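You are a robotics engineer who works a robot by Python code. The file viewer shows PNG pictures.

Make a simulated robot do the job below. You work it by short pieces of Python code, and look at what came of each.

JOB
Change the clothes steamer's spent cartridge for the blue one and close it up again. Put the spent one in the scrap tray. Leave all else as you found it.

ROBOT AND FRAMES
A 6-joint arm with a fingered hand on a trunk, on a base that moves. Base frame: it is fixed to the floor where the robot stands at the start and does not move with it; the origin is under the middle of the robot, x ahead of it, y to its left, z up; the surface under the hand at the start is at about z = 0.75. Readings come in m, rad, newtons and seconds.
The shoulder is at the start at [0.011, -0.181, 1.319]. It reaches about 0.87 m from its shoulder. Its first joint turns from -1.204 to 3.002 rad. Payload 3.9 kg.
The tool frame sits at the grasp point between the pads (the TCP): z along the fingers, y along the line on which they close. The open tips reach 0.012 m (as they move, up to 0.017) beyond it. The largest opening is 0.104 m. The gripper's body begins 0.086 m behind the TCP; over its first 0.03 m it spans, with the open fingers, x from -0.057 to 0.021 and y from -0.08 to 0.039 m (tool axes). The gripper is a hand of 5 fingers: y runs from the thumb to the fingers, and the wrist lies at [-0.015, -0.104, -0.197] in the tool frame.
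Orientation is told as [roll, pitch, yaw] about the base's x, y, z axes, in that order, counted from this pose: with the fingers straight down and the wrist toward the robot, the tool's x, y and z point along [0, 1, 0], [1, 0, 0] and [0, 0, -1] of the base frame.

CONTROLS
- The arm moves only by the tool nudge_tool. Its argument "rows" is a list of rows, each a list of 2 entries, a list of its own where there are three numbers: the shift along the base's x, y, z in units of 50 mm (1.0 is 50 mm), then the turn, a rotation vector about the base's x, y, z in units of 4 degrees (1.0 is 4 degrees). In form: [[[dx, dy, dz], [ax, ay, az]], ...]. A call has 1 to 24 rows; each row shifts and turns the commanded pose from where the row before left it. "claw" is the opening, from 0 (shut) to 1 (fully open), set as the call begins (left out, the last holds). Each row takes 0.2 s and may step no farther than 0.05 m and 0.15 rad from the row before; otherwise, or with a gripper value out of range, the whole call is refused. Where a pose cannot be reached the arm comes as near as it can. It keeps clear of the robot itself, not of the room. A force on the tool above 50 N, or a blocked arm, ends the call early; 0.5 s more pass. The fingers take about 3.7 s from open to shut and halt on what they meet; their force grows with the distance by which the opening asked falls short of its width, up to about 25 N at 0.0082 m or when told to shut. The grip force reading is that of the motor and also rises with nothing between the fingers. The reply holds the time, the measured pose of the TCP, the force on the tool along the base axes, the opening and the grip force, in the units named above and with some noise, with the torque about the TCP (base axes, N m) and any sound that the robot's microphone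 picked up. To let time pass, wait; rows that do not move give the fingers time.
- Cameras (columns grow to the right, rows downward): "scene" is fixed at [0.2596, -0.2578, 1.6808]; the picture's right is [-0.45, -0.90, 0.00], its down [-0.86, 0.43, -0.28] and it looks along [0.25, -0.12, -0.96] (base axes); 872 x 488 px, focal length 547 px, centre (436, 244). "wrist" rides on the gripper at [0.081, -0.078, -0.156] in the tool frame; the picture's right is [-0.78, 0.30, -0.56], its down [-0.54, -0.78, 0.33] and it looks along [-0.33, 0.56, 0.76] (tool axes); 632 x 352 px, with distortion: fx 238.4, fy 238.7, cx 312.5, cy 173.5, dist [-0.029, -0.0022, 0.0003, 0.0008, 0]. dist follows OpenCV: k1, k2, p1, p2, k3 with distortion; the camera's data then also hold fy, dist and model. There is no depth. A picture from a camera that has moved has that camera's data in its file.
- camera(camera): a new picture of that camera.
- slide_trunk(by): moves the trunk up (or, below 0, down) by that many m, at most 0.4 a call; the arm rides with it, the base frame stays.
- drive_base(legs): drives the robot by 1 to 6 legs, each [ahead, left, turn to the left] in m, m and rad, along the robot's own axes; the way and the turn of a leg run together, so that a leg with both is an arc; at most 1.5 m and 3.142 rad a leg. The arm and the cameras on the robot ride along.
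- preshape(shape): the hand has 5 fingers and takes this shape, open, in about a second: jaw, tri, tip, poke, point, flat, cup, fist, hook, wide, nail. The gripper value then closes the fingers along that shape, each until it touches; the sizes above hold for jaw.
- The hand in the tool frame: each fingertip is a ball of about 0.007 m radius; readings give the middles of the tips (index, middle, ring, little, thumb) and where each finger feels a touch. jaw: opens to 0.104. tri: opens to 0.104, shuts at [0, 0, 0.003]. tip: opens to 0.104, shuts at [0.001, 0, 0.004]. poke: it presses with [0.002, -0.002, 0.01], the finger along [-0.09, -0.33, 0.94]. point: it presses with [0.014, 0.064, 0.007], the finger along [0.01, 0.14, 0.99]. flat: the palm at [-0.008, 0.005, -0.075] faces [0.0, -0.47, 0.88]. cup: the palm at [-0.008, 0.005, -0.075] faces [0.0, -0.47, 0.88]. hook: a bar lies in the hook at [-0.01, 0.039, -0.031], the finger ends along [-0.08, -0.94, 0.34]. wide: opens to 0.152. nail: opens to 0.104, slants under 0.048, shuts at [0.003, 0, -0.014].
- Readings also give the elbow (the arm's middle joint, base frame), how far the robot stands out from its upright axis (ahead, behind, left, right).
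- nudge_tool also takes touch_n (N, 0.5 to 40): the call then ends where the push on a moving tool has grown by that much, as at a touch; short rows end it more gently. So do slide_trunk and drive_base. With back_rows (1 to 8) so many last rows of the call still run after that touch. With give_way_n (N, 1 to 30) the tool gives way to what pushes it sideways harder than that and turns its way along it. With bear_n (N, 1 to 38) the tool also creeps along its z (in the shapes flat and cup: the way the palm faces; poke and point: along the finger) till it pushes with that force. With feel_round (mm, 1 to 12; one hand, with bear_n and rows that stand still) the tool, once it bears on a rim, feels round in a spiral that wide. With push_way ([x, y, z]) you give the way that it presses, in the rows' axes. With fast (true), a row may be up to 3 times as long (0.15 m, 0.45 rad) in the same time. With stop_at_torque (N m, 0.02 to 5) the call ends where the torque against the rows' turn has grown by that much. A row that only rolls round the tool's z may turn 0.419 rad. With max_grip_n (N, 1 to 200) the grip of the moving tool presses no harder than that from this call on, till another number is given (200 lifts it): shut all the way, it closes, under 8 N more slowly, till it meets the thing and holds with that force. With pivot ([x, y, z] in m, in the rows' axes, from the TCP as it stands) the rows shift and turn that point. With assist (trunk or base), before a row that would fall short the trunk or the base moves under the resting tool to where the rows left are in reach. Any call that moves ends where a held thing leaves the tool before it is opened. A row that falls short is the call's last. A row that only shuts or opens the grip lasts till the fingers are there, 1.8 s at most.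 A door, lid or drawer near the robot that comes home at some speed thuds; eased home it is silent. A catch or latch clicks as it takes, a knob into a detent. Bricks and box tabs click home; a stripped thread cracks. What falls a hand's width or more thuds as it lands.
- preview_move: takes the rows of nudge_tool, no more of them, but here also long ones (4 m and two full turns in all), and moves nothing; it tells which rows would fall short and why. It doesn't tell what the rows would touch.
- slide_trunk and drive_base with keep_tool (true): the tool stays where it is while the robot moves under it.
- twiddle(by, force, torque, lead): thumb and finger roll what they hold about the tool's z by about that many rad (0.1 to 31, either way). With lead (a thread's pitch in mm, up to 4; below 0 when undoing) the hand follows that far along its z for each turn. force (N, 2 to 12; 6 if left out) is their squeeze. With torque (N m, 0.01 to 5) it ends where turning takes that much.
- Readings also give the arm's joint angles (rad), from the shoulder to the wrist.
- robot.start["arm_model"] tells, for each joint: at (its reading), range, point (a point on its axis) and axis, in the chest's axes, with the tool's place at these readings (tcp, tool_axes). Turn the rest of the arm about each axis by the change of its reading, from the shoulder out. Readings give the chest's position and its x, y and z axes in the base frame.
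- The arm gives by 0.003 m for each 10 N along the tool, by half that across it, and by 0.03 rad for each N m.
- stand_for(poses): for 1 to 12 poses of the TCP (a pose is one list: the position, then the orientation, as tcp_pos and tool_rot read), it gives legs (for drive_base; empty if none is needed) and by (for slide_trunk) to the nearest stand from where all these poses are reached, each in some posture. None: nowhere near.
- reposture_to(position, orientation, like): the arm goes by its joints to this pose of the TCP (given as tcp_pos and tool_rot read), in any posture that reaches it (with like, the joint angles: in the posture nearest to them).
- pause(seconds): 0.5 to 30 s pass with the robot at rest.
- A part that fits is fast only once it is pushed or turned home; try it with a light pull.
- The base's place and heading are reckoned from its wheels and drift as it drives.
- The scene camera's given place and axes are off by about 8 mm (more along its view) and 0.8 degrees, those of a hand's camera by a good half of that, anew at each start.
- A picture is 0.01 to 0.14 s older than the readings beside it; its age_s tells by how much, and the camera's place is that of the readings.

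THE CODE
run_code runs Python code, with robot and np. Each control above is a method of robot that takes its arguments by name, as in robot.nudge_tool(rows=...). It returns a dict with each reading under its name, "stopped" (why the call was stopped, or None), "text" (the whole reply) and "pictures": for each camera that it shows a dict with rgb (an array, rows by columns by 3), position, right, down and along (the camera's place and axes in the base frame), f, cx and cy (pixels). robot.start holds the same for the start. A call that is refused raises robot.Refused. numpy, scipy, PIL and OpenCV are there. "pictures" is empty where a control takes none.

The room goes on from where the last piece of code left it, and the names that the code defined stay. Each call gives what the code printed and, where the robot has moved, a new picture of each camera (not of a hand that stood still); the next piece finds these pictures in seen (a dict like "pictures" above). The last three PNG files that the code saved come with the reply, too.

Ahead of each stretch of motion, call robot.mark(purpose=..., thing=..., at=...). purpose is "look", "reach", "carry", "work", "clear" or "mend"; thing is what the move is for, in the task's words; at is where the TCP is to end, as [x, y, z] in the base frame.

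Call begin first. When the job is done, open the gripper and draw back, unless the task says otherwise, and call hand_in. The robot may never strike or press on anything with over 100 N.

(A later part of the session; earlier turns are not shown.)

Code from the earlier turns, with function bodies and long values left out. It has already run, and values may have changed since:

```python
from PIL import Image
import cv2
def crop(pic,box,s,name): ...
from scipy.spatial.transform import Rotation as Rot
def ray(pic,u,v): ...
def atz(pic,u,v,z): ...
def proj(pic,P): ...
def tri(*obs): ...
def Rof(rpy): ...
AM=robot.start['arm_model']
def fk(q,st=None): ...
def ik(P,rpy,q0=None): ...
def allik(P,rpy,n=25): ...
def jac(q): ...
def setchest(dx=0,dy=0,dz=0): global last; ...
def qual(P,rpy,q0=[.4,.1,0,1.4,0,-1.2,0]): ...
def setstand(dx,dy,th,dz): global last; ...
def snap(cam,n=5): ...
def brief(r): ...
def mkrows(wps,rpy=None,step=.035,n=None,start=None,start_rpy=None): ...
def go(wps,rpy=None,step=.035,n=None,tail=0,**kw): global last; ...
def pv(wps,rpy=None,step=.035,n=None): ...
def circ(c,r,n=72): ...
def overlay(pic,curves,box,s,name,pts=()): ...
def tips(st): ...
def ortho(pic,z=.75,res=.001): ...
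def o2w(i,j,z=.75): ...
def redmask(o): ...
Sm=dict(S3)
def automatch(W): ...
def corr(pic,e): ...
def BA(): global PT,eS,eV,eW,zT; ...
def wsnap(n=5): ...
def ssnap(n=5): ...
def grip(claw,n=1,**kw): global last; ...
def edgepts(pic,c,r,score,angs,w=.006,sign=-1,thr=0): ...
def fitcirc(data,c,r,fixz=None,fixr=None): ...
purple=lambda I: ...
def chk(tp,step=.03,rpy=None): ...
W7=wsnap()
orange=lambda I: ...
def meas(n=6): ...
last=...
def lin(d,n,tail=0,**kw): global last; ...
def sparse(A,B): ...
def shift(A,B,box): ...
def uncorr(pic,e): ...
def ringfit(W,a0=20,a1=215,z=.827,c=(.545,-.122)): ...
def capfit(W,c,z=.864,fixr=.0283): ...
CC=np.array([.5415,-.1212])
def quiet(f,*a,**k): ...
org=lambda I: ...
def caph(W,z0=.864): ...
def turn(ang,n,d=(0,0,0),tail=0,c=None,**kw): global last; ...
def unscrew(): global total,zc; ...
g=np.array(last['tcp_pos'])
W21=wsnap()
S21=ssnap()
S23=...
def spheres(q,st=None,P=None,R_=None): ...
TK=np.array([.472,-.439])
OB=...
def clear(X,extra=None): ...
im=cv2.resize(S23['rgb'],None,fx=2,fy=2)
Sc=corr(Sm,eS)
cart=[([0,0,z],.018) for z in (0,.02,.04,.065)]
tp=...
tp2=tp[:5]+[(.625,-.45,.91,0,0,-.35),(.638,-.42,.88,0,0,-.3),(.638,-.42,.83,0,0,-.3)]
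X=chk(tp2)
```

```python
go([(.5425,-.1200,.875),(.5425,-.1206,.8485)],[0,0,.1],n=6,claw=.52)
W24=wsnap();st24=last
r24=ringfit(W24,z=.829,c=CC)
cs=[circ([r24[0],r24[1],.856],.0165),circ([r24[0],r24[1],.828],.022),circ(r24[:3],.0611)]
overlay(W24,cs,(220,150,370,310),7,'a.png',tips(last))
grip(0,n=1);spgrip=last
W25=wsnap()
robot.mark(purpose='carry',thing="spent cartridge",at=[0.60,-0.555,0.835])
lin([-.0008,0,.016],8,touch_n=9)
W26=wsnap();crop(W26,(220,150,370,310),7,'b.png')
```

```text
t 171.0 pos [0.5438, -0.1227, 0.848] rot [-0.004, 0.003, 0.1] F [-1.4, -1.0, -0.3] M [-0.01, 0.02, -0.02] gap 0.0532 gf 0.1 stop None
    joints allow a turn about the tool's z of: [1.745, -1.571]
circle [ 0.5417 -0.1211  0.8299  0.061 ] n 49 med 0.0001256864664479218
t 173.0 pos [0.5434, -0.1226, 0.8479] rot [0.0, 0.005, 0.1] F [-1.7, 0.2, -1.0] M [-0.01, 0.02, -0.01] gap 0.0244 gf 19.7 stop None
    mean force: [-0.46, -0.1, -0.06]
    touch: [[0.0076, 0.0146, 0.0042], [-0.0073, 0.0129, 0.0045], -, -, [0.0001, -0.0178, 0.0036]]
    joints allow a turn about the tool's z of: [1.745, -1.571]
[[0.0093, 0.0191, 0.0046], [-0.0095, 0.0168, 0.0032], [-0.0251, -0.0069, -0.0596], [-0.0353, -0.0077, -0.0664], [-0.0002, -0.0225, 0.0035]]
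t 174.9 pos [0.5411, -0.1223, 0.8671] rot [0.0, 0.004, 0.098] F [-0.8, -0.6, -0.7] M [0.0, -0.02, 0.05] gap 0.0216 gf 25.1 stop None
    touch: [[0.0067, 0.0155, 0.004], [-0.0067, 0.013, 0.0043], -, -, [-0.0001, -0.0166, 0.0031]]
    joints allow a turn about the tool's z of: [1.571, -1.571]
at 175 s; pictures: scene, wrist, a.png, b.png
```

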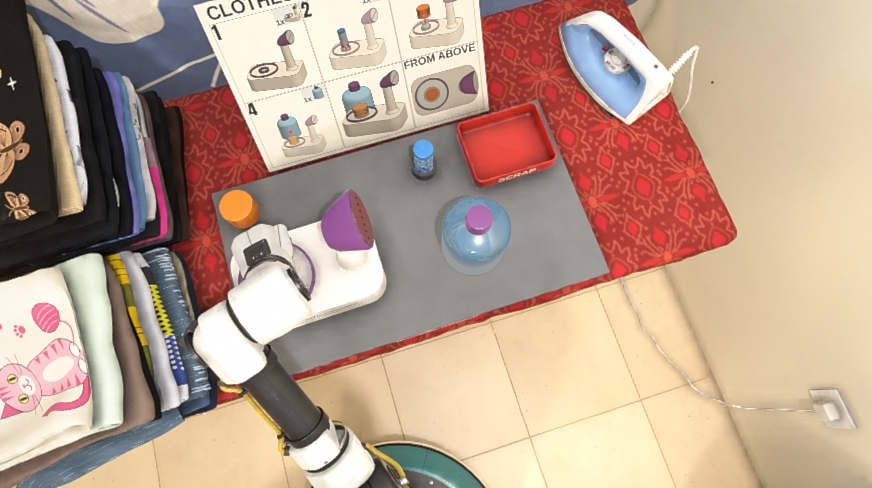

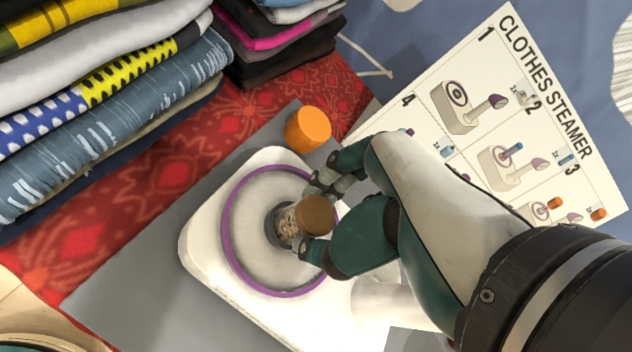

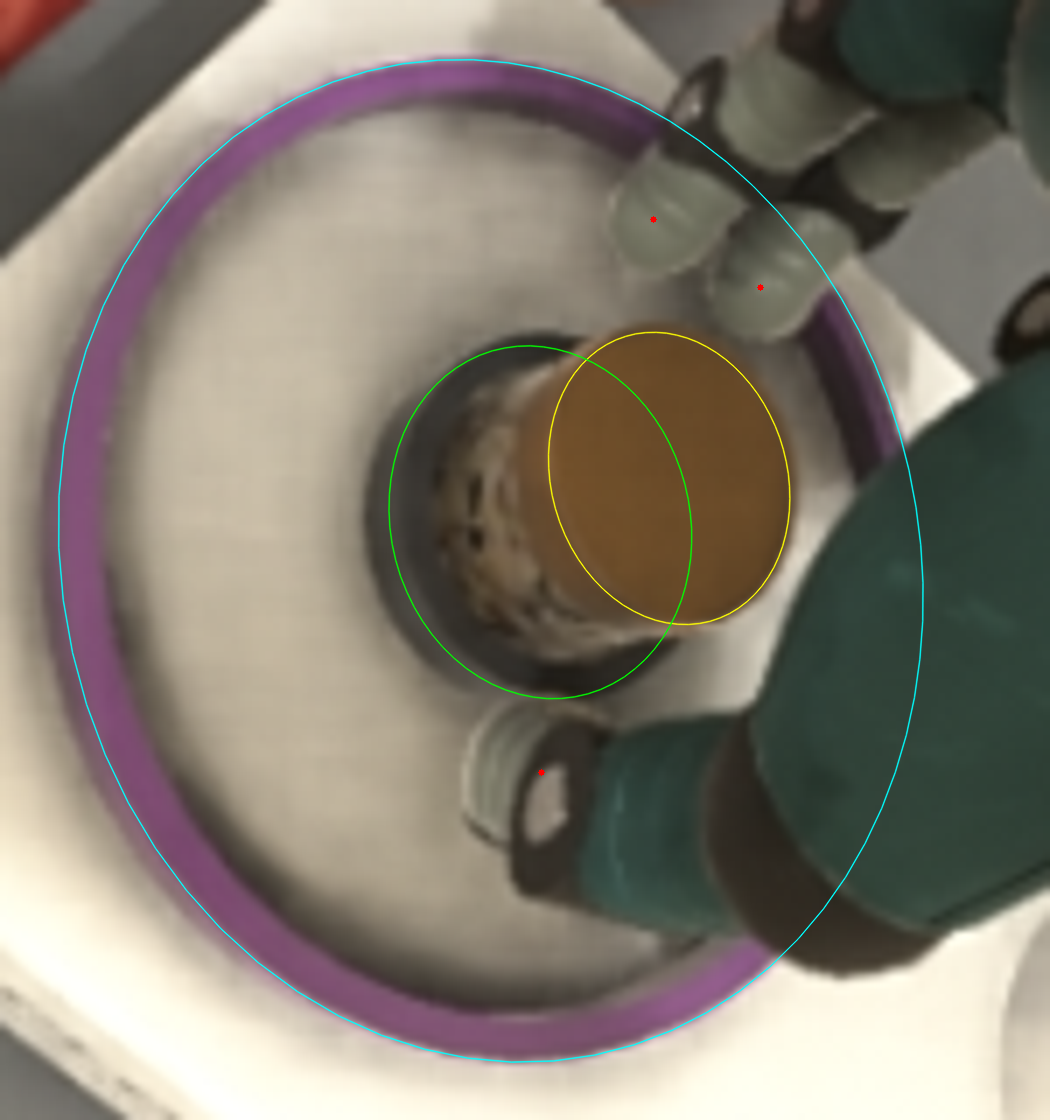

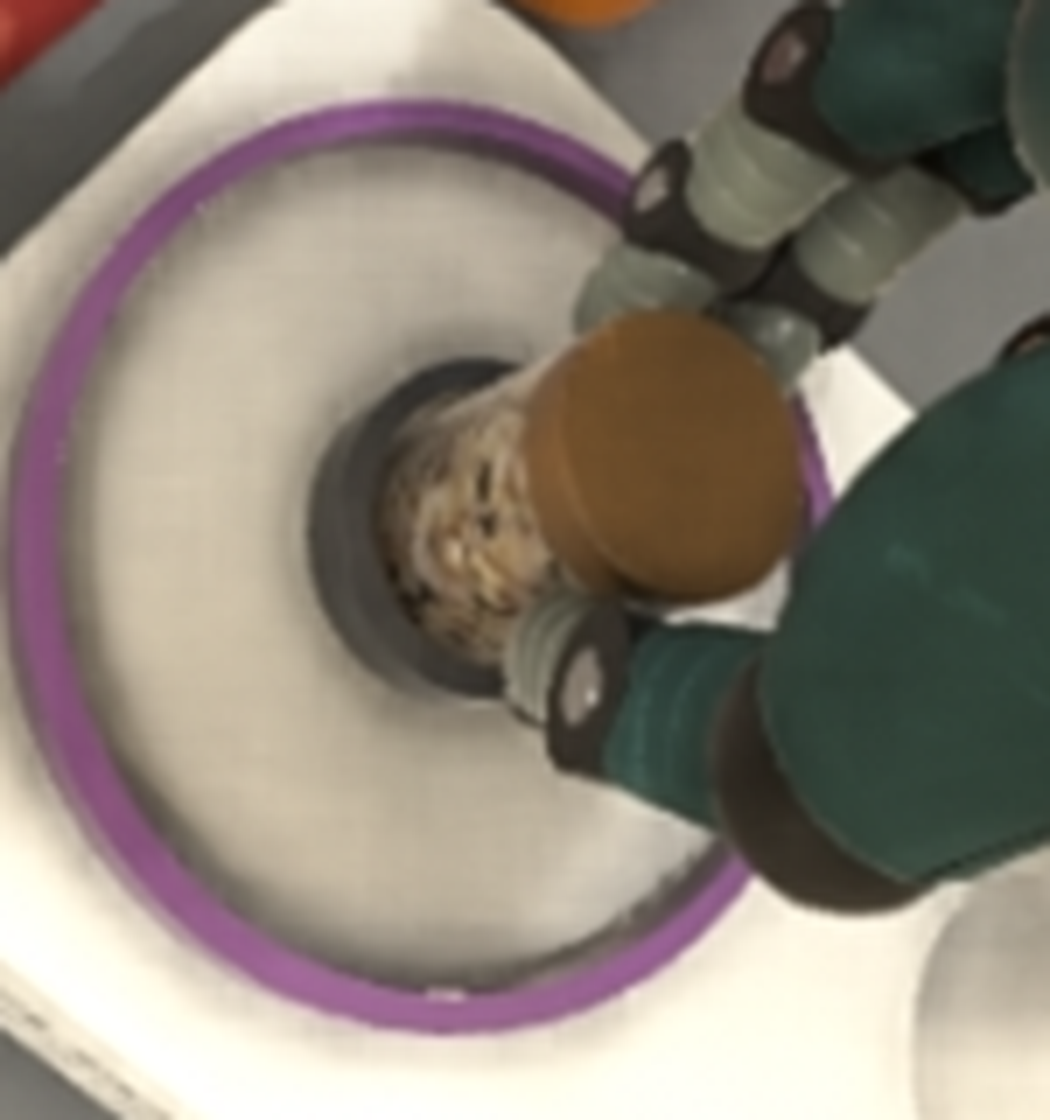

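```python
go([(.5418,-.1222,.932)],[0,0.002,.1],n=7)
W27=wsnap();st27=last
r27=ringfit(W27,z=.829,c=CC)
cs=[circ([r27[0],r27[1],.829],.018),circ([r27[0],r27[1],.829],.023),circ(r27[:3],.0611)]
overlay(W27,cs,(205,165,345,310),7,'a.png')
tp=[(.546,-.124,.955,0,0,.1),(.585,-.155,.995,0,0,.05),(.635,-.25,1.01,0,0,-.03),(.63,-.38,1.0,0,0,-.12),(.607,-.51,.945,0,0,-.25),(.598,-.553,.89,0,0,-.3),(.597,-.555,.848,0,0,-.3)]
X=chk(tp+[(.597,-.555,.82,0,0,-.3)]);clear(X,cart)
```

```text
t 176.7 pos [0.5429, -0.1231, 0.9312] rot [0.0, 0.004, 0.098] F [0.2, -0.8, -0.8] M [-0.01, -0.01, -0.02] gap 0.0216 gf 25.3 stop None
    touch: [[0.0063, 0.015, 0.0028], [-0.0068, 0.0128, 0.0043], -, -, [-0.0002, -0.0173, 0.0034]]
    joints allow a turn about the tool's z of: [1.396, -1.396]
circle [ 0.5419 -0.12    0.8287  0.061 ] n 49 med 0.00011809766440305097
every row is in reach
n 23 max step 0.029 smin [114, 113, 113, 117, 122, 125, 125, 121, 115, 110, 104, 98, 93, 87, 82, 77, 73, 69, 65, 62, 60, 59, 57, 56] marg 0.15
clear {('hand', 'head'): (0.04, 0), ('load', 'head'): (0.049, 9), ('fore', 'knob'): (0.058, 23)}
at 177 s; pictures: scene, wrist, a.png
```

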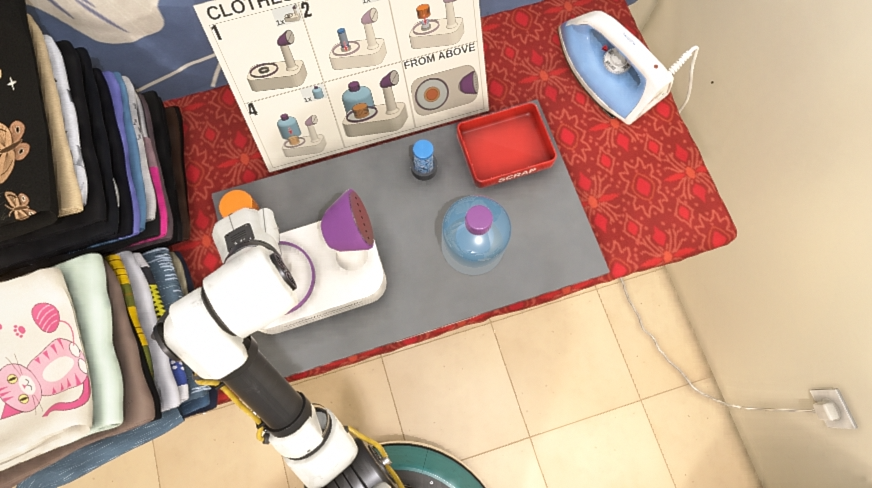

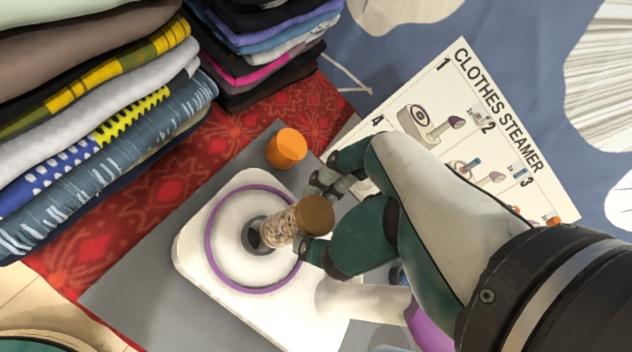

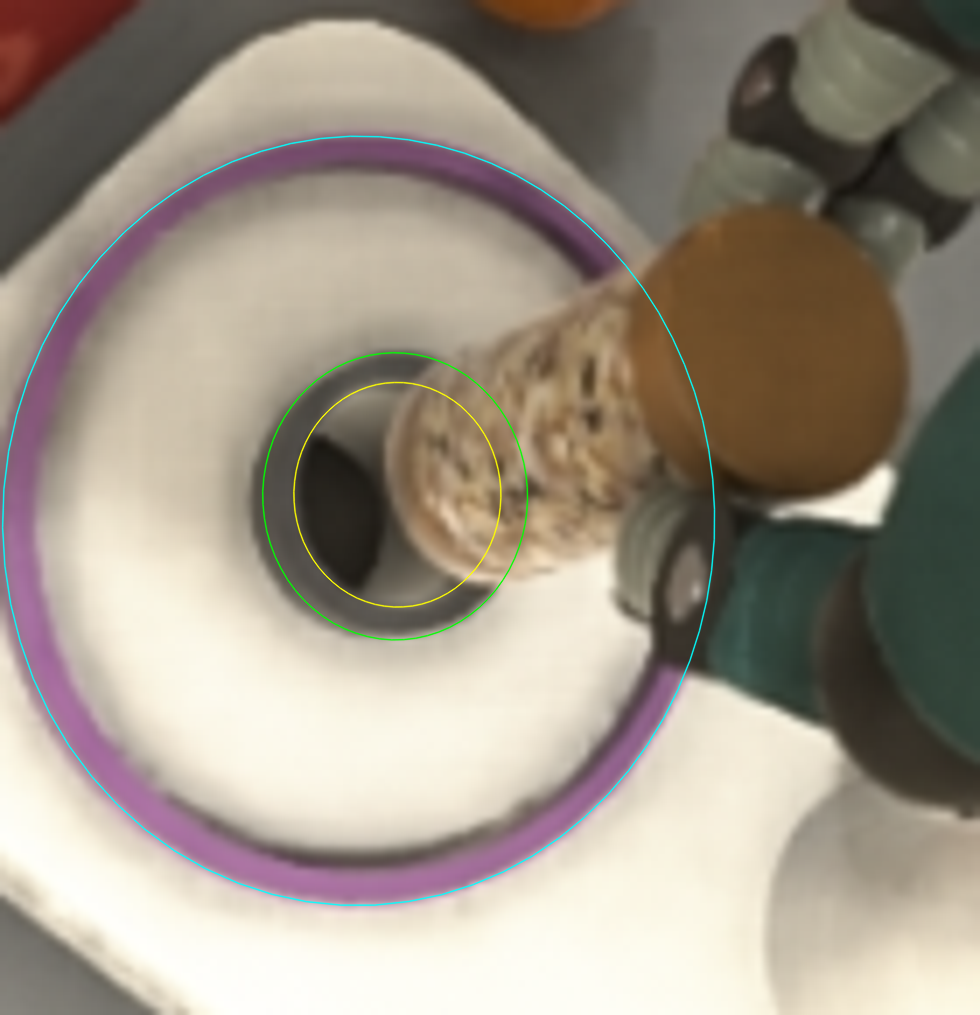

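```python
tp=[(.546,-.124,.955,0,0,.1),(.585,-.155,.995,0,0,.05),(.635,-.25,1.01,0,0,-.03),(.63,-.38,1.0,0,0,-.12),(.609,-.51,.945,0,0,-.25),(.602,-.556,.89,0,0,-.3),(.601,-.558,.848,0,0,-.3)]
go(tp,step=.035)
W28=wsnap();S28=ssnap();st28=last
if not last['stopped'] and np.linalg.norm(last['force'])<2.2:
    lin([0,0,-.028],12,touch_n=2);spdown=last
W29=wsnap();S29=ssnap()
crop(W29,(130,60,400,340),4,'a.png')
for yaw in (0,.1,.2,.3):
    X=chk([(.602,-.556,.885,0,0,-.3),(.62,-.48,.90,0,0,yaw/2-.15),(.638,-.42,.885,0,0,yaw),(.638,-.42,.83,0,0,yaw)]);clear(X)
```

```text
t 181.6 pos [0.6005, -0.5562, 0.8477] rot [0.002, -0.007, -0.295] F [0.3, -1.2, -0.4] M [-0.02, 0.01, 0.03] gap 0.0216 gf 25.1 stop None
    touch: [[0.0063, 0.0156, 0.0035], [-0.0068, 0.0137, 0.0039], -, -, [-0.0001, -0.0178, 0.0035]]
    joints allow a turn about the tool's z of: [1.222, -0.524]
t 183.9 pos [0.6012, -0.5583, 0.8347] rot [0.004, -0.009, -0.293] F [0.0, -0.2, 1.6] M [0.0, -0.01, -0.02] gap 0.0217 gf 25.1 stop stopped in row 9: the force on the tool changed by as much as was asked; the commanded pose now lies on the row's line, as far along as the tool got
    touch: [[0.007, 0.0149, 0.0042], [-0.0068, 0.0133, 0.0035], -, -, [-0.0005, -0.0169, 0.0031]]
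    joints allow a turn about the tool's z of: [1.222, -0.349]
    stopped in row 9: the force on the tool changed by as much as was asked; the commanded pose now lies on the row's line, as far along as the tool got
every row is in reach
n 11 max step 0.027 smin [56, 57, 58, 61, 66, 71, 76, 80, 82, 82, 81, 80] marg 0.71
clear {('cam', 'head'): (0.014, 11), ('hous', 'head'): (0.038, 11), ('fore', 'head'): (0.051, 11), ('hand', 'tank'): (0.058, 11)}
every row is in reach
n 11 max step 0.027 smin [56, 57, 58, 61, 66, 70, 74, 77, 78, 78, 76, 75] marg 0.71
clear {('cam', 'head'): (0.022, 11), ('hous', 'head'): (0.051, 11), ('hand', 'tank'): (0.058, 11)}
every row is in reach
n 11 max step 0.027 smin [56, 57, 58, 61, 65, 69, 72, 74, 74, 72, 70, 69] marg 0.7
clear {('cam', 'head'): (0.032, 11), ('hand', 'tank'): (0.058, 11)}
every row is in reach
n 11 max step 0.027 smin [56, 57, 58, 60, 64, 67, 70, 70, 69, 66, 64, 62] marg 0.68
clear {('cam', 'head'): (0.043, 11), ('hand', 'tank'): (0.059, 11)}
at 184 s; pictures: scene, wrist, a.png
```

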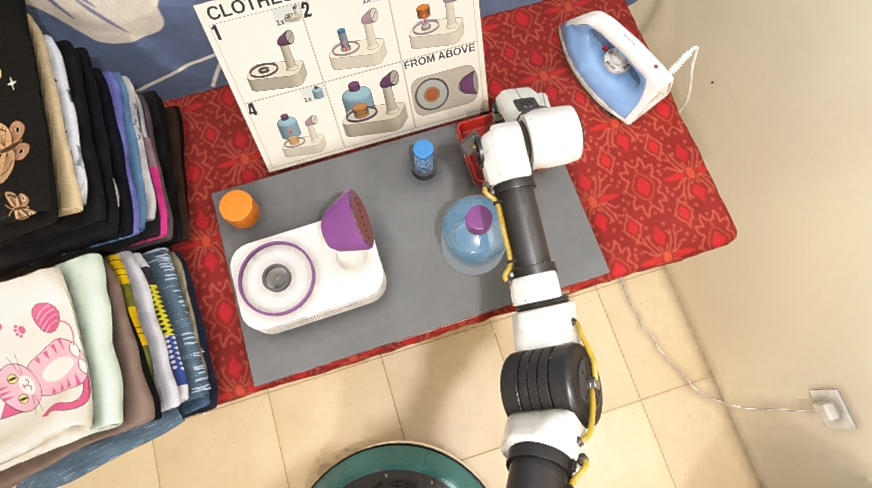

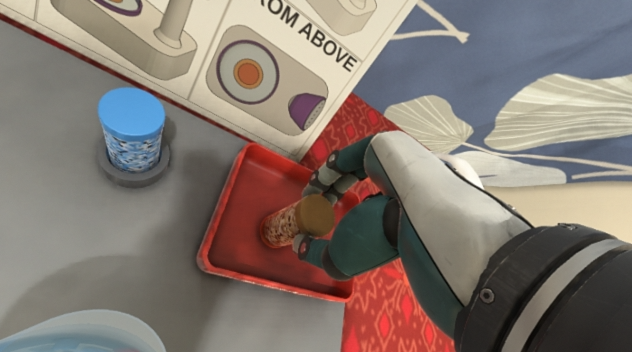

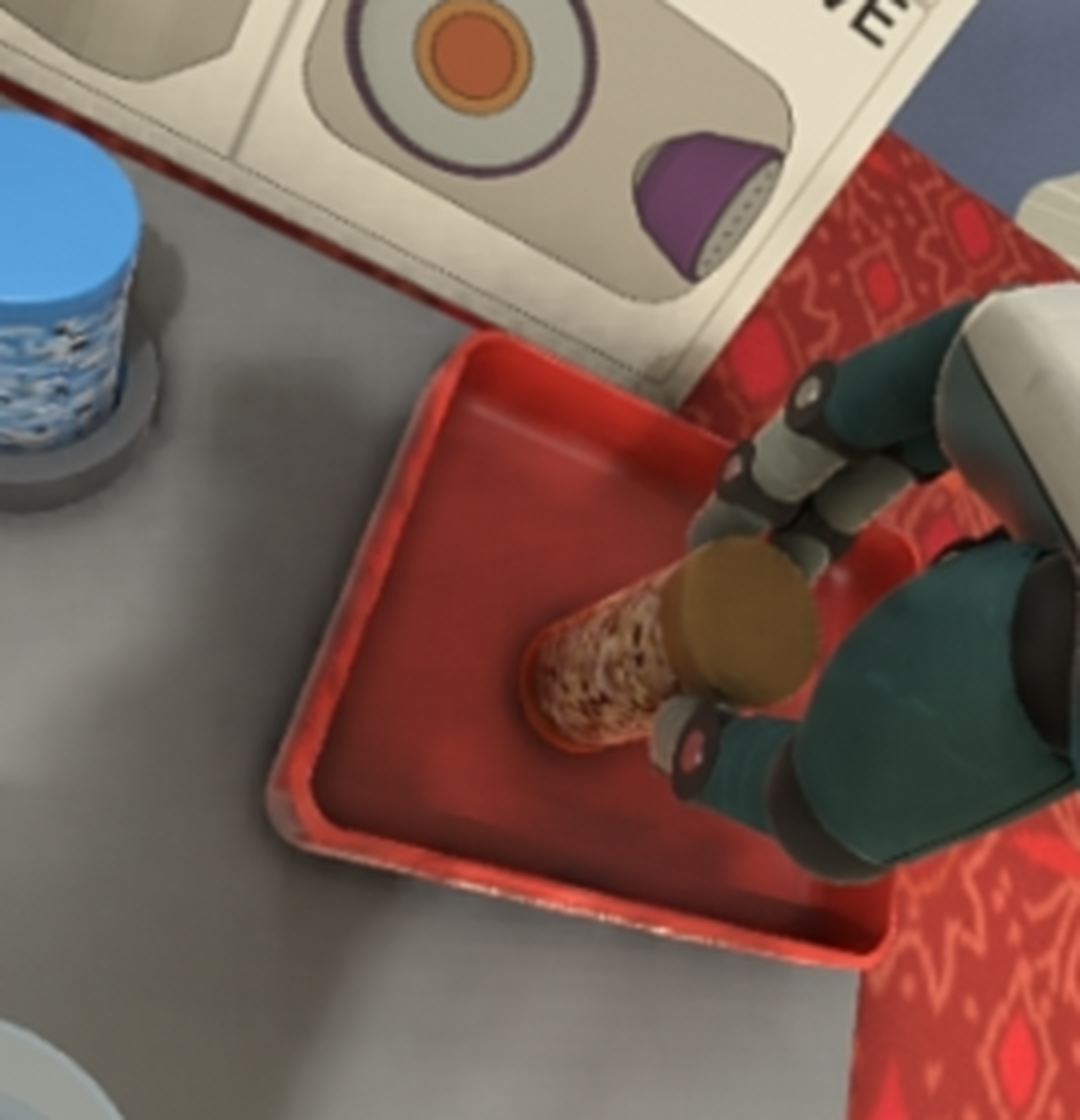

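```python
blue=lambda I:I[...,2]-I[...,0]
def bl(W,c,half=70):
    d=np.array(c)-W['position'];a=np.arctan2(d[1],d[0])
    return (W,edgepts(W,c,.0168,blue,a+np.radians(np.arange(-half-20,half+21,6)),w=.005,thr=8))
c=PT['blue'];bc=fitcirc([bl(W,c) for W in (W28,W29,W7)],c,.0168)
robot.mark(purpose='clear',thing="spent cartridge",at=[0.602,-0.556,0.885])
grip(.55,n=1)
robot.mark(purpose='reach',thing="blue cartridge",at=[float(bc[0]),float(bc[1]),0.833])
if last['finger_gap']>.05:
    go([(.602,-.557,.872,0,0,-.28),(.615,-.51,.895,0,0,-.1),(.632,-.45,.892,0,0,.15),(bc[0]+.001,bc[1],.878,0,0,.25)],step=.025)
    W30=wsnap();S30=ssnap();st30=last
    bc2=fitcirc([bl(W30,bc[:3])],bc[:3],.0168,fixz=bc[2])
    overlay(W30,[circ(bc[:3],bc[3]),circ([bc[0],bc[1],.77],.022)],(220,160,360,310),7,'a.png')
```

```text
circle [ 0.6374 -0.4195  0.8428  0.0159] n 93 med 0.00034020874452769453
t 185.4 pos [0.6018, -0.5572, 0.834] rot [0.003, -0.005, -0.294] F [0.9, 0.6, -0.1] M [-0.03, -0.01, 0.03] gap 0.0568 gf 0.0 stop None
    mean force: [-0.04, -0.24, 0.34]
    joints allow a turn about the tool's z of: [1.222, -0.349]
[[0.0088, 0.0354, 0.0039], [-0.0073, 0.0357, 0.0037], [-0.0249, -0.0059, -0.0559], [-0.0369, -0.0078, -0.0633], [0.0001, -0.0366, 0.0028]]
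t 187.9 pos [0.6377, -0.4171, 0.8773] rot [-0.003, -0.002, 0.251] F [0.2, 0.4, 0.0] M [0.01, 0.0, 0.03] gap 0.0568 gf 0.0 stop None
    joints allow a turn about the tool's z of: [1.92, -0.524]
circle [ 0.6363 -0.4191  0.8427  0.0165] n 31 med 6.858514960560863e-05
at 188 s; pictures: scene, wrist, a.png
```

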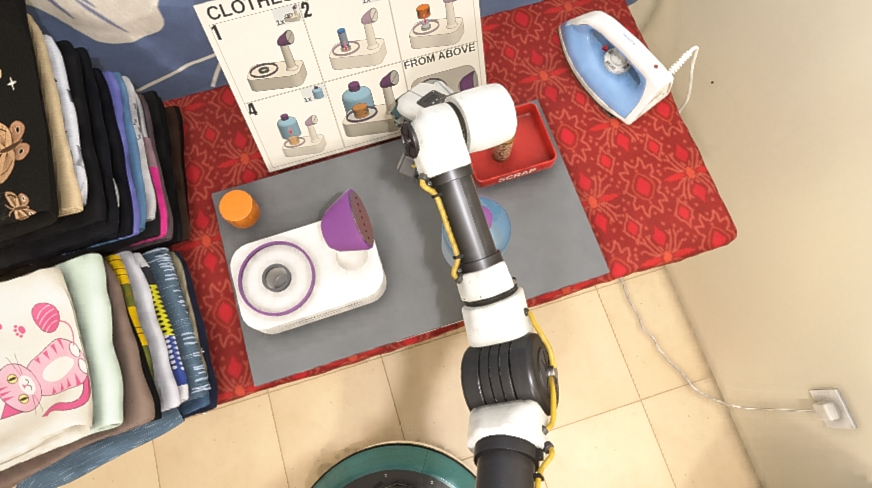

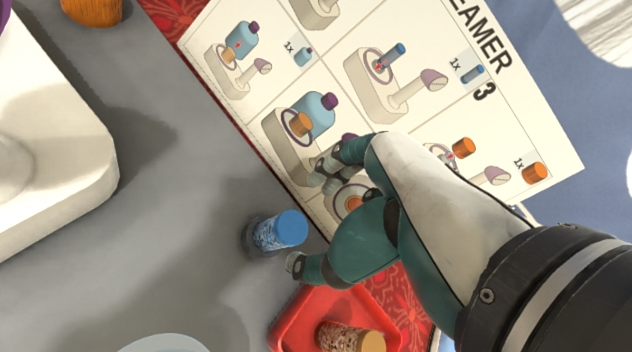

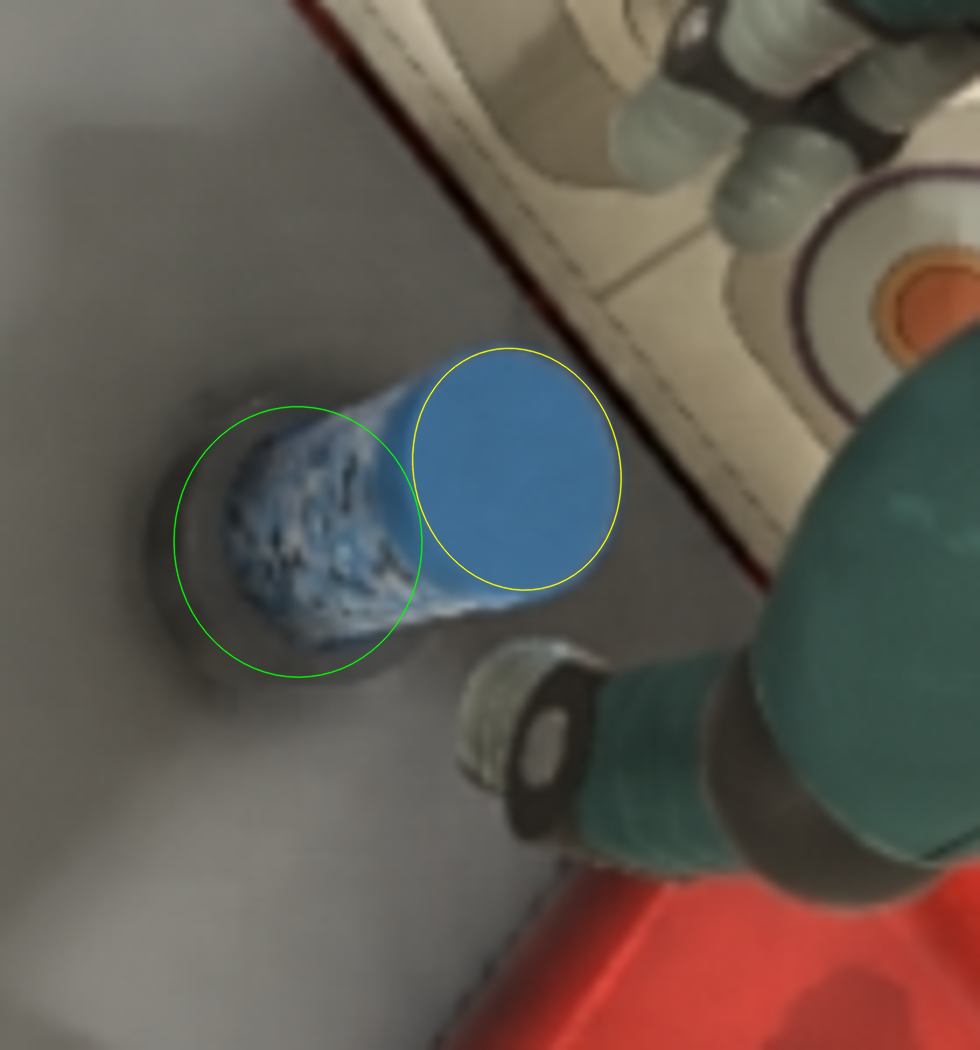

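```python
go([(.6372,-.4188,.8335)],[0,0,.25],n=6,claw=.48)
W31=wsnap();st31=last
bc3=fitcirc([bl(W31,bc[:3],50)],bc[:3],.0168,fixz=bc[2],fixr=.0165)
print('in tool',Rof(last['tool_rot']).T@(np.r_[bc3[:2],bc[2]]-last['tcp_pos']))
overlay(W31,[circ(np.r_[bc3[:2],bc[2]],.0165),circ([bc3[0],bc3[1],.77],.022)],(220,150,370,310),7,'a.png',tips(last))
```

```text
t 189.5 pos [0.6386, -0.4199, 0.8335] rot [-0.001, -0.001, 0.249] F [0.5, -0.1, -0.6] M [0.01, 0.01, -0.02] gap 0.0491 gf 0.1 stop None
    joints allow a turn about the tool's z of: [1.745, -0.349]
circle [ 0.6364 -0.4189  0.8428  0.0168] n 24 med 6.588908633165837e-05
in tool [ 0.0015 -0.0019 -0.0093]
at 190 s; pictures: scene, wrist, a.png
```

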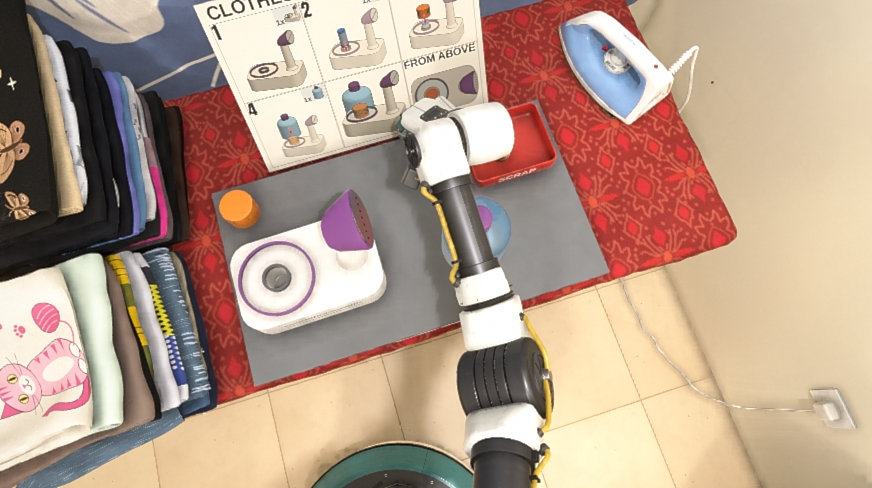

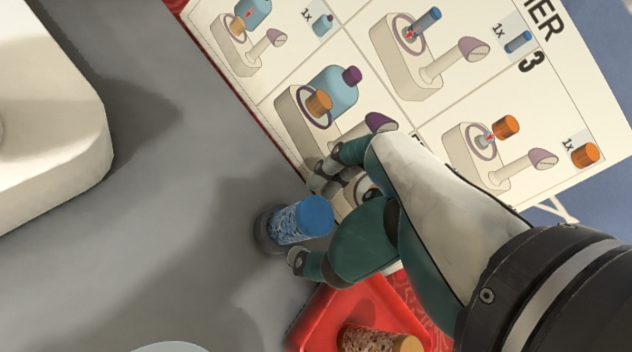

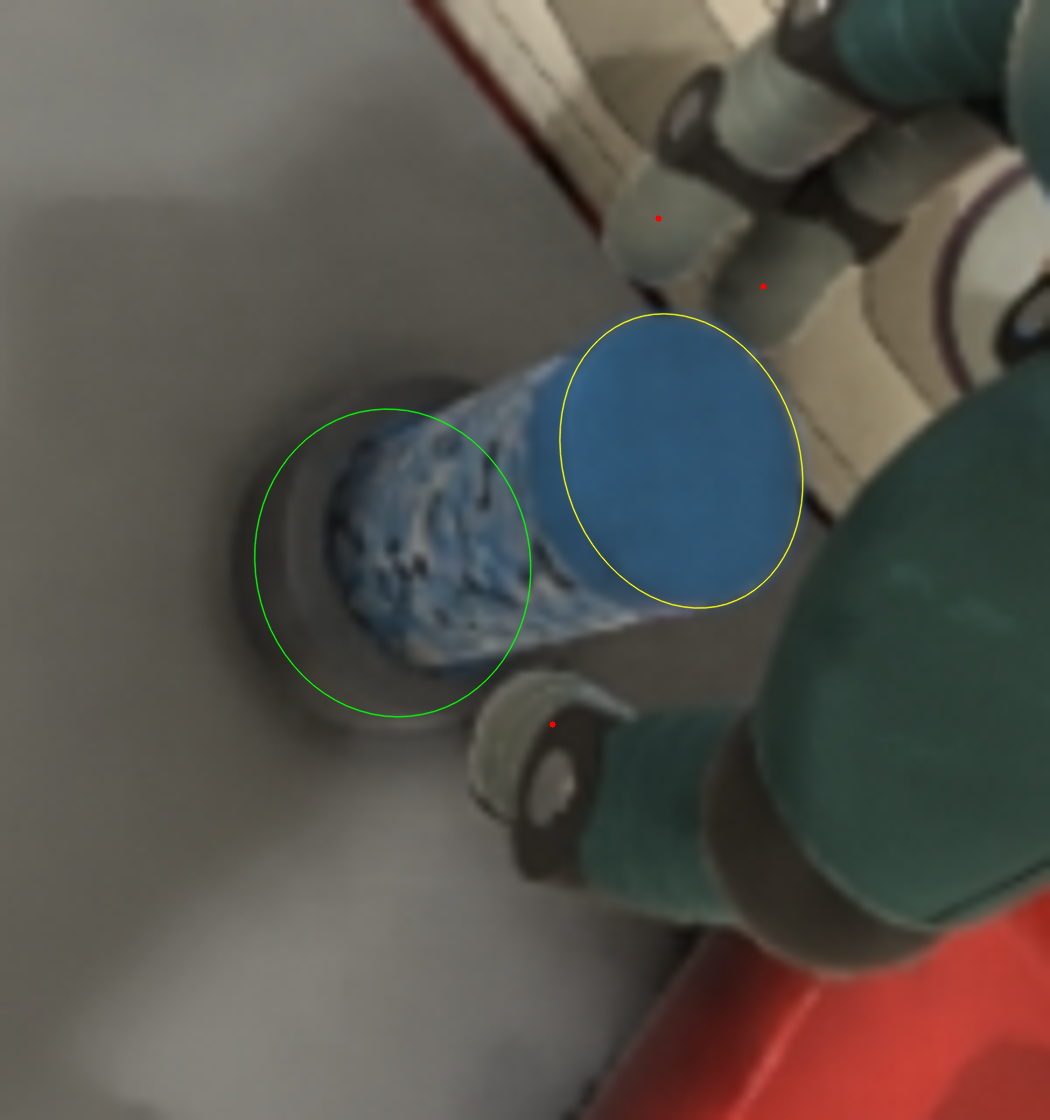

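```python
grip(0,n=2);blgrip=last
W32=wsnap()
robot.mark(purpose='carry',thing="blue cartridge",at=[0.542,-0.1215,0.848])
g=np.array(last['tcp_pos'])
go([g+[0,0,.05]],n=6)
W33=wsnap();st33=last
crop(W33,(210,150,370,310),6,'a.png')
tp=[(.638,-.417,.94,0,0,.23),(.637,-.37,1.0,0,0,.18),(.635,-.25,1.01,0,0,.1),(.585,-.155,.985,0,0,.1),(.547,-.125,.95,0,0,.1),(.5425,-.1213,.92,0,0,.1)]
X=chk(tp);clear(X,cart)
```

```text
t 191.7 pos [0.6386, -0.4199, 0.8335] rot [-0.001, -0.001, 0.249] F [-0.1, -0.7, -0.8] M [0.01, -0.02, 0.02] gap 0.0258 gf 21.4 stop None
    mean force: [0.18, -0.06, 0.25]
    touch: [[0.008, 0.0153, 0.0041], [-0.0068, 0.0139, 0.0036], -, -, [0.002, -0.0174, 0.003]]
    joints allow a turn about the tool's z of: [1.745, -0.349]
[[0.0093, 0.0197, 0.0041], [-0.0087, 0.0179, 0.004], [-0.0249, -0.0063, -0.0631], [-0.0356, -0.0071, -0.0686], [0.0013, -0.022, 0.0023]]
t 193.4 pos [0.6378, -0.4214, 0.8826] rot [-0.001, -0.001, 0.249] F [-0.5, -0.3, -0.8] M [0.02, 0.01, 0.01] gap 0.0228 gf 25.4 stop None
    touch: [[0.0068, 0.0153, 0.0045], [-0.0066, 0.014, 0.0041], -, -, [0.0016, -0.0163, 0.0026]]
    joints allow a turn about the tool's z of: [1.92, -0.524]
every row is in reach
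n 18 max step 0.028 smin [70, 71, 72, 73, 77, 81, 87, 94, 101, 108, 114, 120, 123, 124, 121, 117, 114, 115, 116] marg 0.17
clear {('hand', 'head'): (0.039, 18), ('load', 'head'): (0.049, 9)}
at 193 s; pictures: scene, wrist, a.png
```

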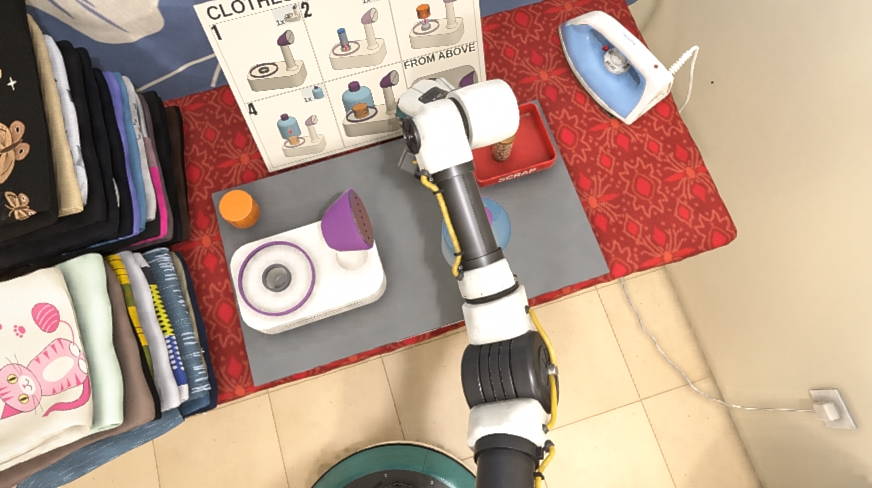

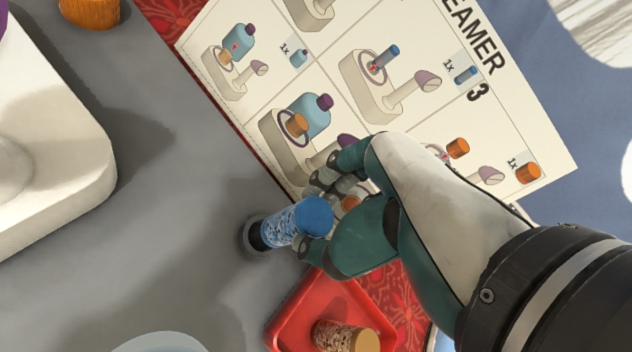

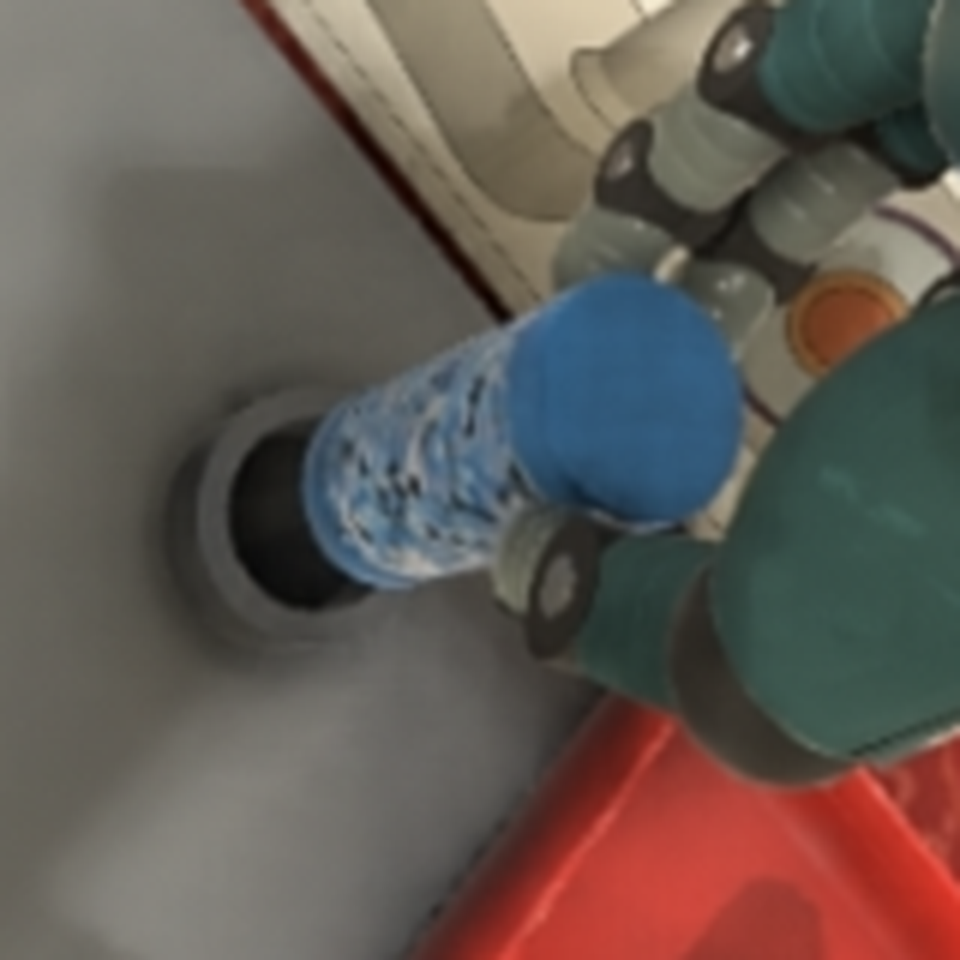

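```python
tp[-1]=(.5425,-.1213,.919,0,0,.1)
go(tp,step=.033)
W34=wsnap();st34=last
def align(W,st,name='a.png'):
    r=quiet(ringfit,W,z=.829,c=CC);P=np.array(st['tcp_pos']);R_=Rof(st['tool_rot'])
    top=P+R_@[.001,-.001,-.0093];t=quiet(fitcirc,[bl(W,top,50)],top,.0165,fixz=top[2],fixr=.0165)
    bot=P+R_@[.001,-.001,.079];d=W['position']-bot;a=np.arctan2(d[1],d[0])
    uv=edgepts(W,bot,.0165,blue,a+np.radians(np.arange(-80,81,5)),w=.004,thr=6)
    b=fitcirc([(W,uv)],bot,.0165,fixz=bot[2],fixr=.0165)
    print('ring',r[:3],'top',t[:3],'bot',b[:3],'ring-bot',r[:2]-b[:2],'top-bot',t[:2]-b[:2])
    overlay(W,[circ(np.r_[b[:2],bot[2]],.0165),circ(r[:3],.0178),circ(r[:3],.023),circ(np.r_[t[:2],top[2]],.0165)],(230,180,350,280),9,name)
    return r,t,b
r,t_,b=align(W34,last)
```

```text
t 197.8 pos [0.5437, -0.1194, 0.92] rot [0.001, 0.002, 0.105] F [0.4, 0.0, -0.8] M [-0.01, 0.01, 0.0] gap 0.0227 gf 25.0 stop None
    touch: [[0.0076, 0.0156, 0.0042], [-0.0071, 0.0135, 0.0038], -, -, [0.0008, -0.0169, 0.0022]]
    joints allow a turn about the tool's z of: [1.396, -1.396]
circle [ 0.5449 -0.1229  0.841   0.0165] n 14 med 0.00021099344802185015
ring [ 0.5414 -0.1217  0.8281] top [ 0.5418 -0.1184  0.9293] bot [ 0.5449 -0.1229  0.841 ] ring-bot [-0.0035  0.0012] top-bot [-0.0031  0.0045]
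at 198 s; pictures: scene, wrist, a.png
```

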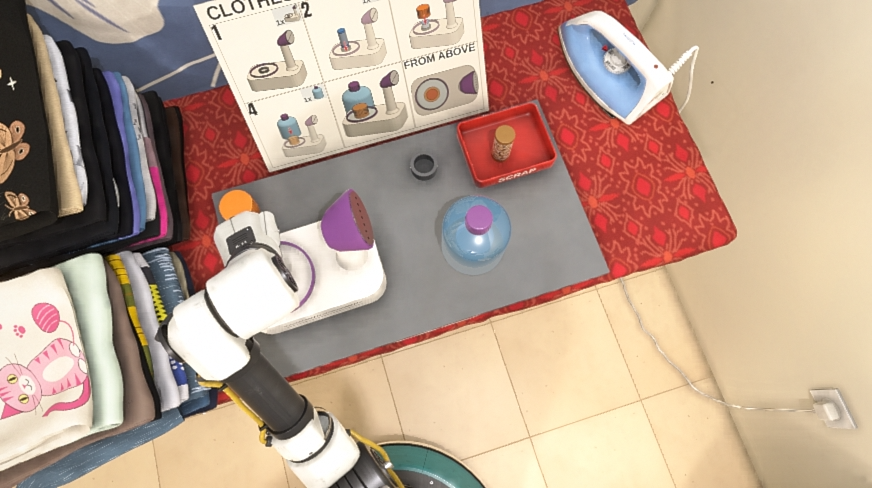

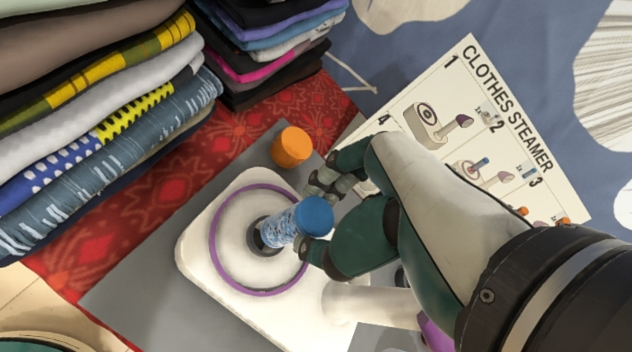

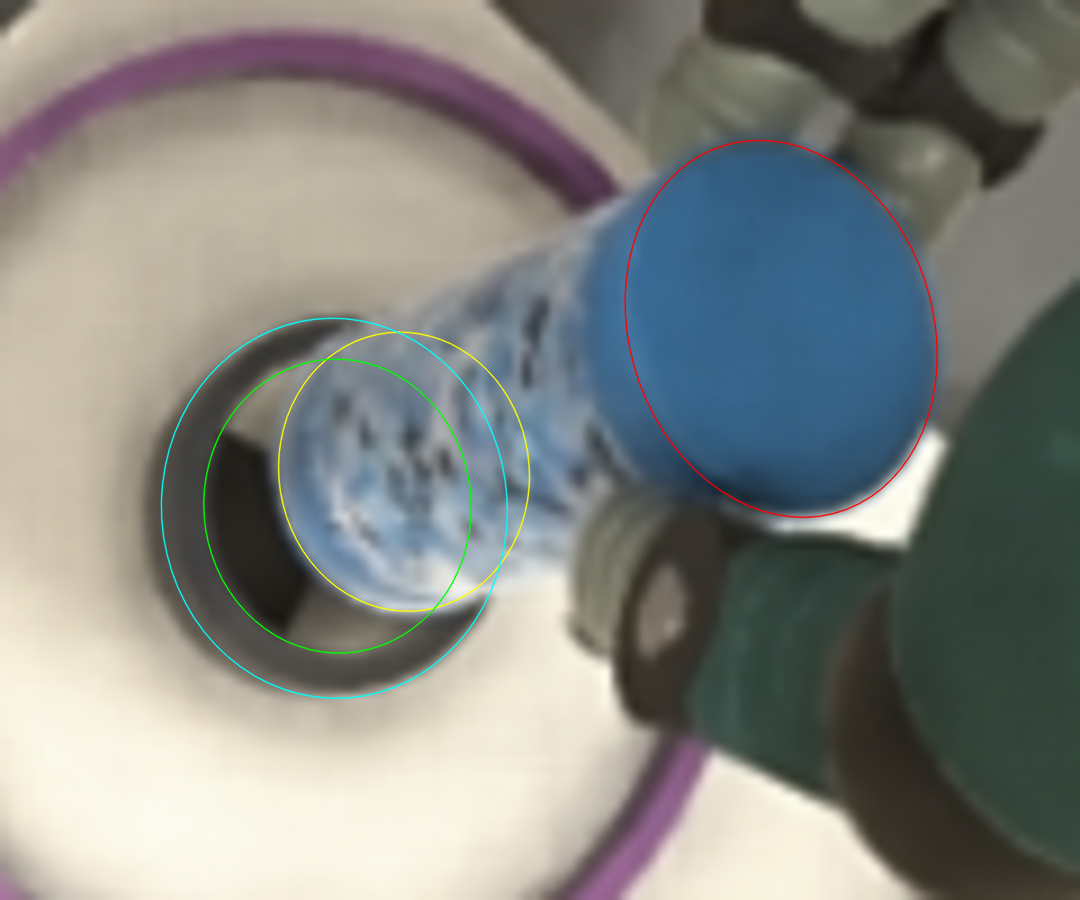

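```python
S34=ssnap(8)
sp=atz(S34,504.5,134,.8445);print(sp)
for W in (W30,W33): print(proj(W,sp))
cs=[circ(sp,.0165),circ([sp[0],sp[1],.7555],.0165),circ([sp[0],sp[1],.7655],.0165)]
a1=overlay(W33,cs,(300,305,390,352),10,None);a2=overlay(W33,[],(300,305,390,352),10,None)
Image.fromarray(np.vstack([a1,a2])).save('a.png')
b1=overlay(S34,cs,(485,118,525,168),12,None);b2=overlay(S34,[],(485,118,525,168),12,None)
Image.fromarray(np.hstack([b1,b2])).save('b.png')
crop(W31,(385,0,545,70),9,'c.png')
```

```text
[ 0.6022 -0.5542  0.8445]
[[373.2683 347.7175]]
[[366.4479 347.0947]]
at 198 s; pictures: a.png, b.png, c.png
```

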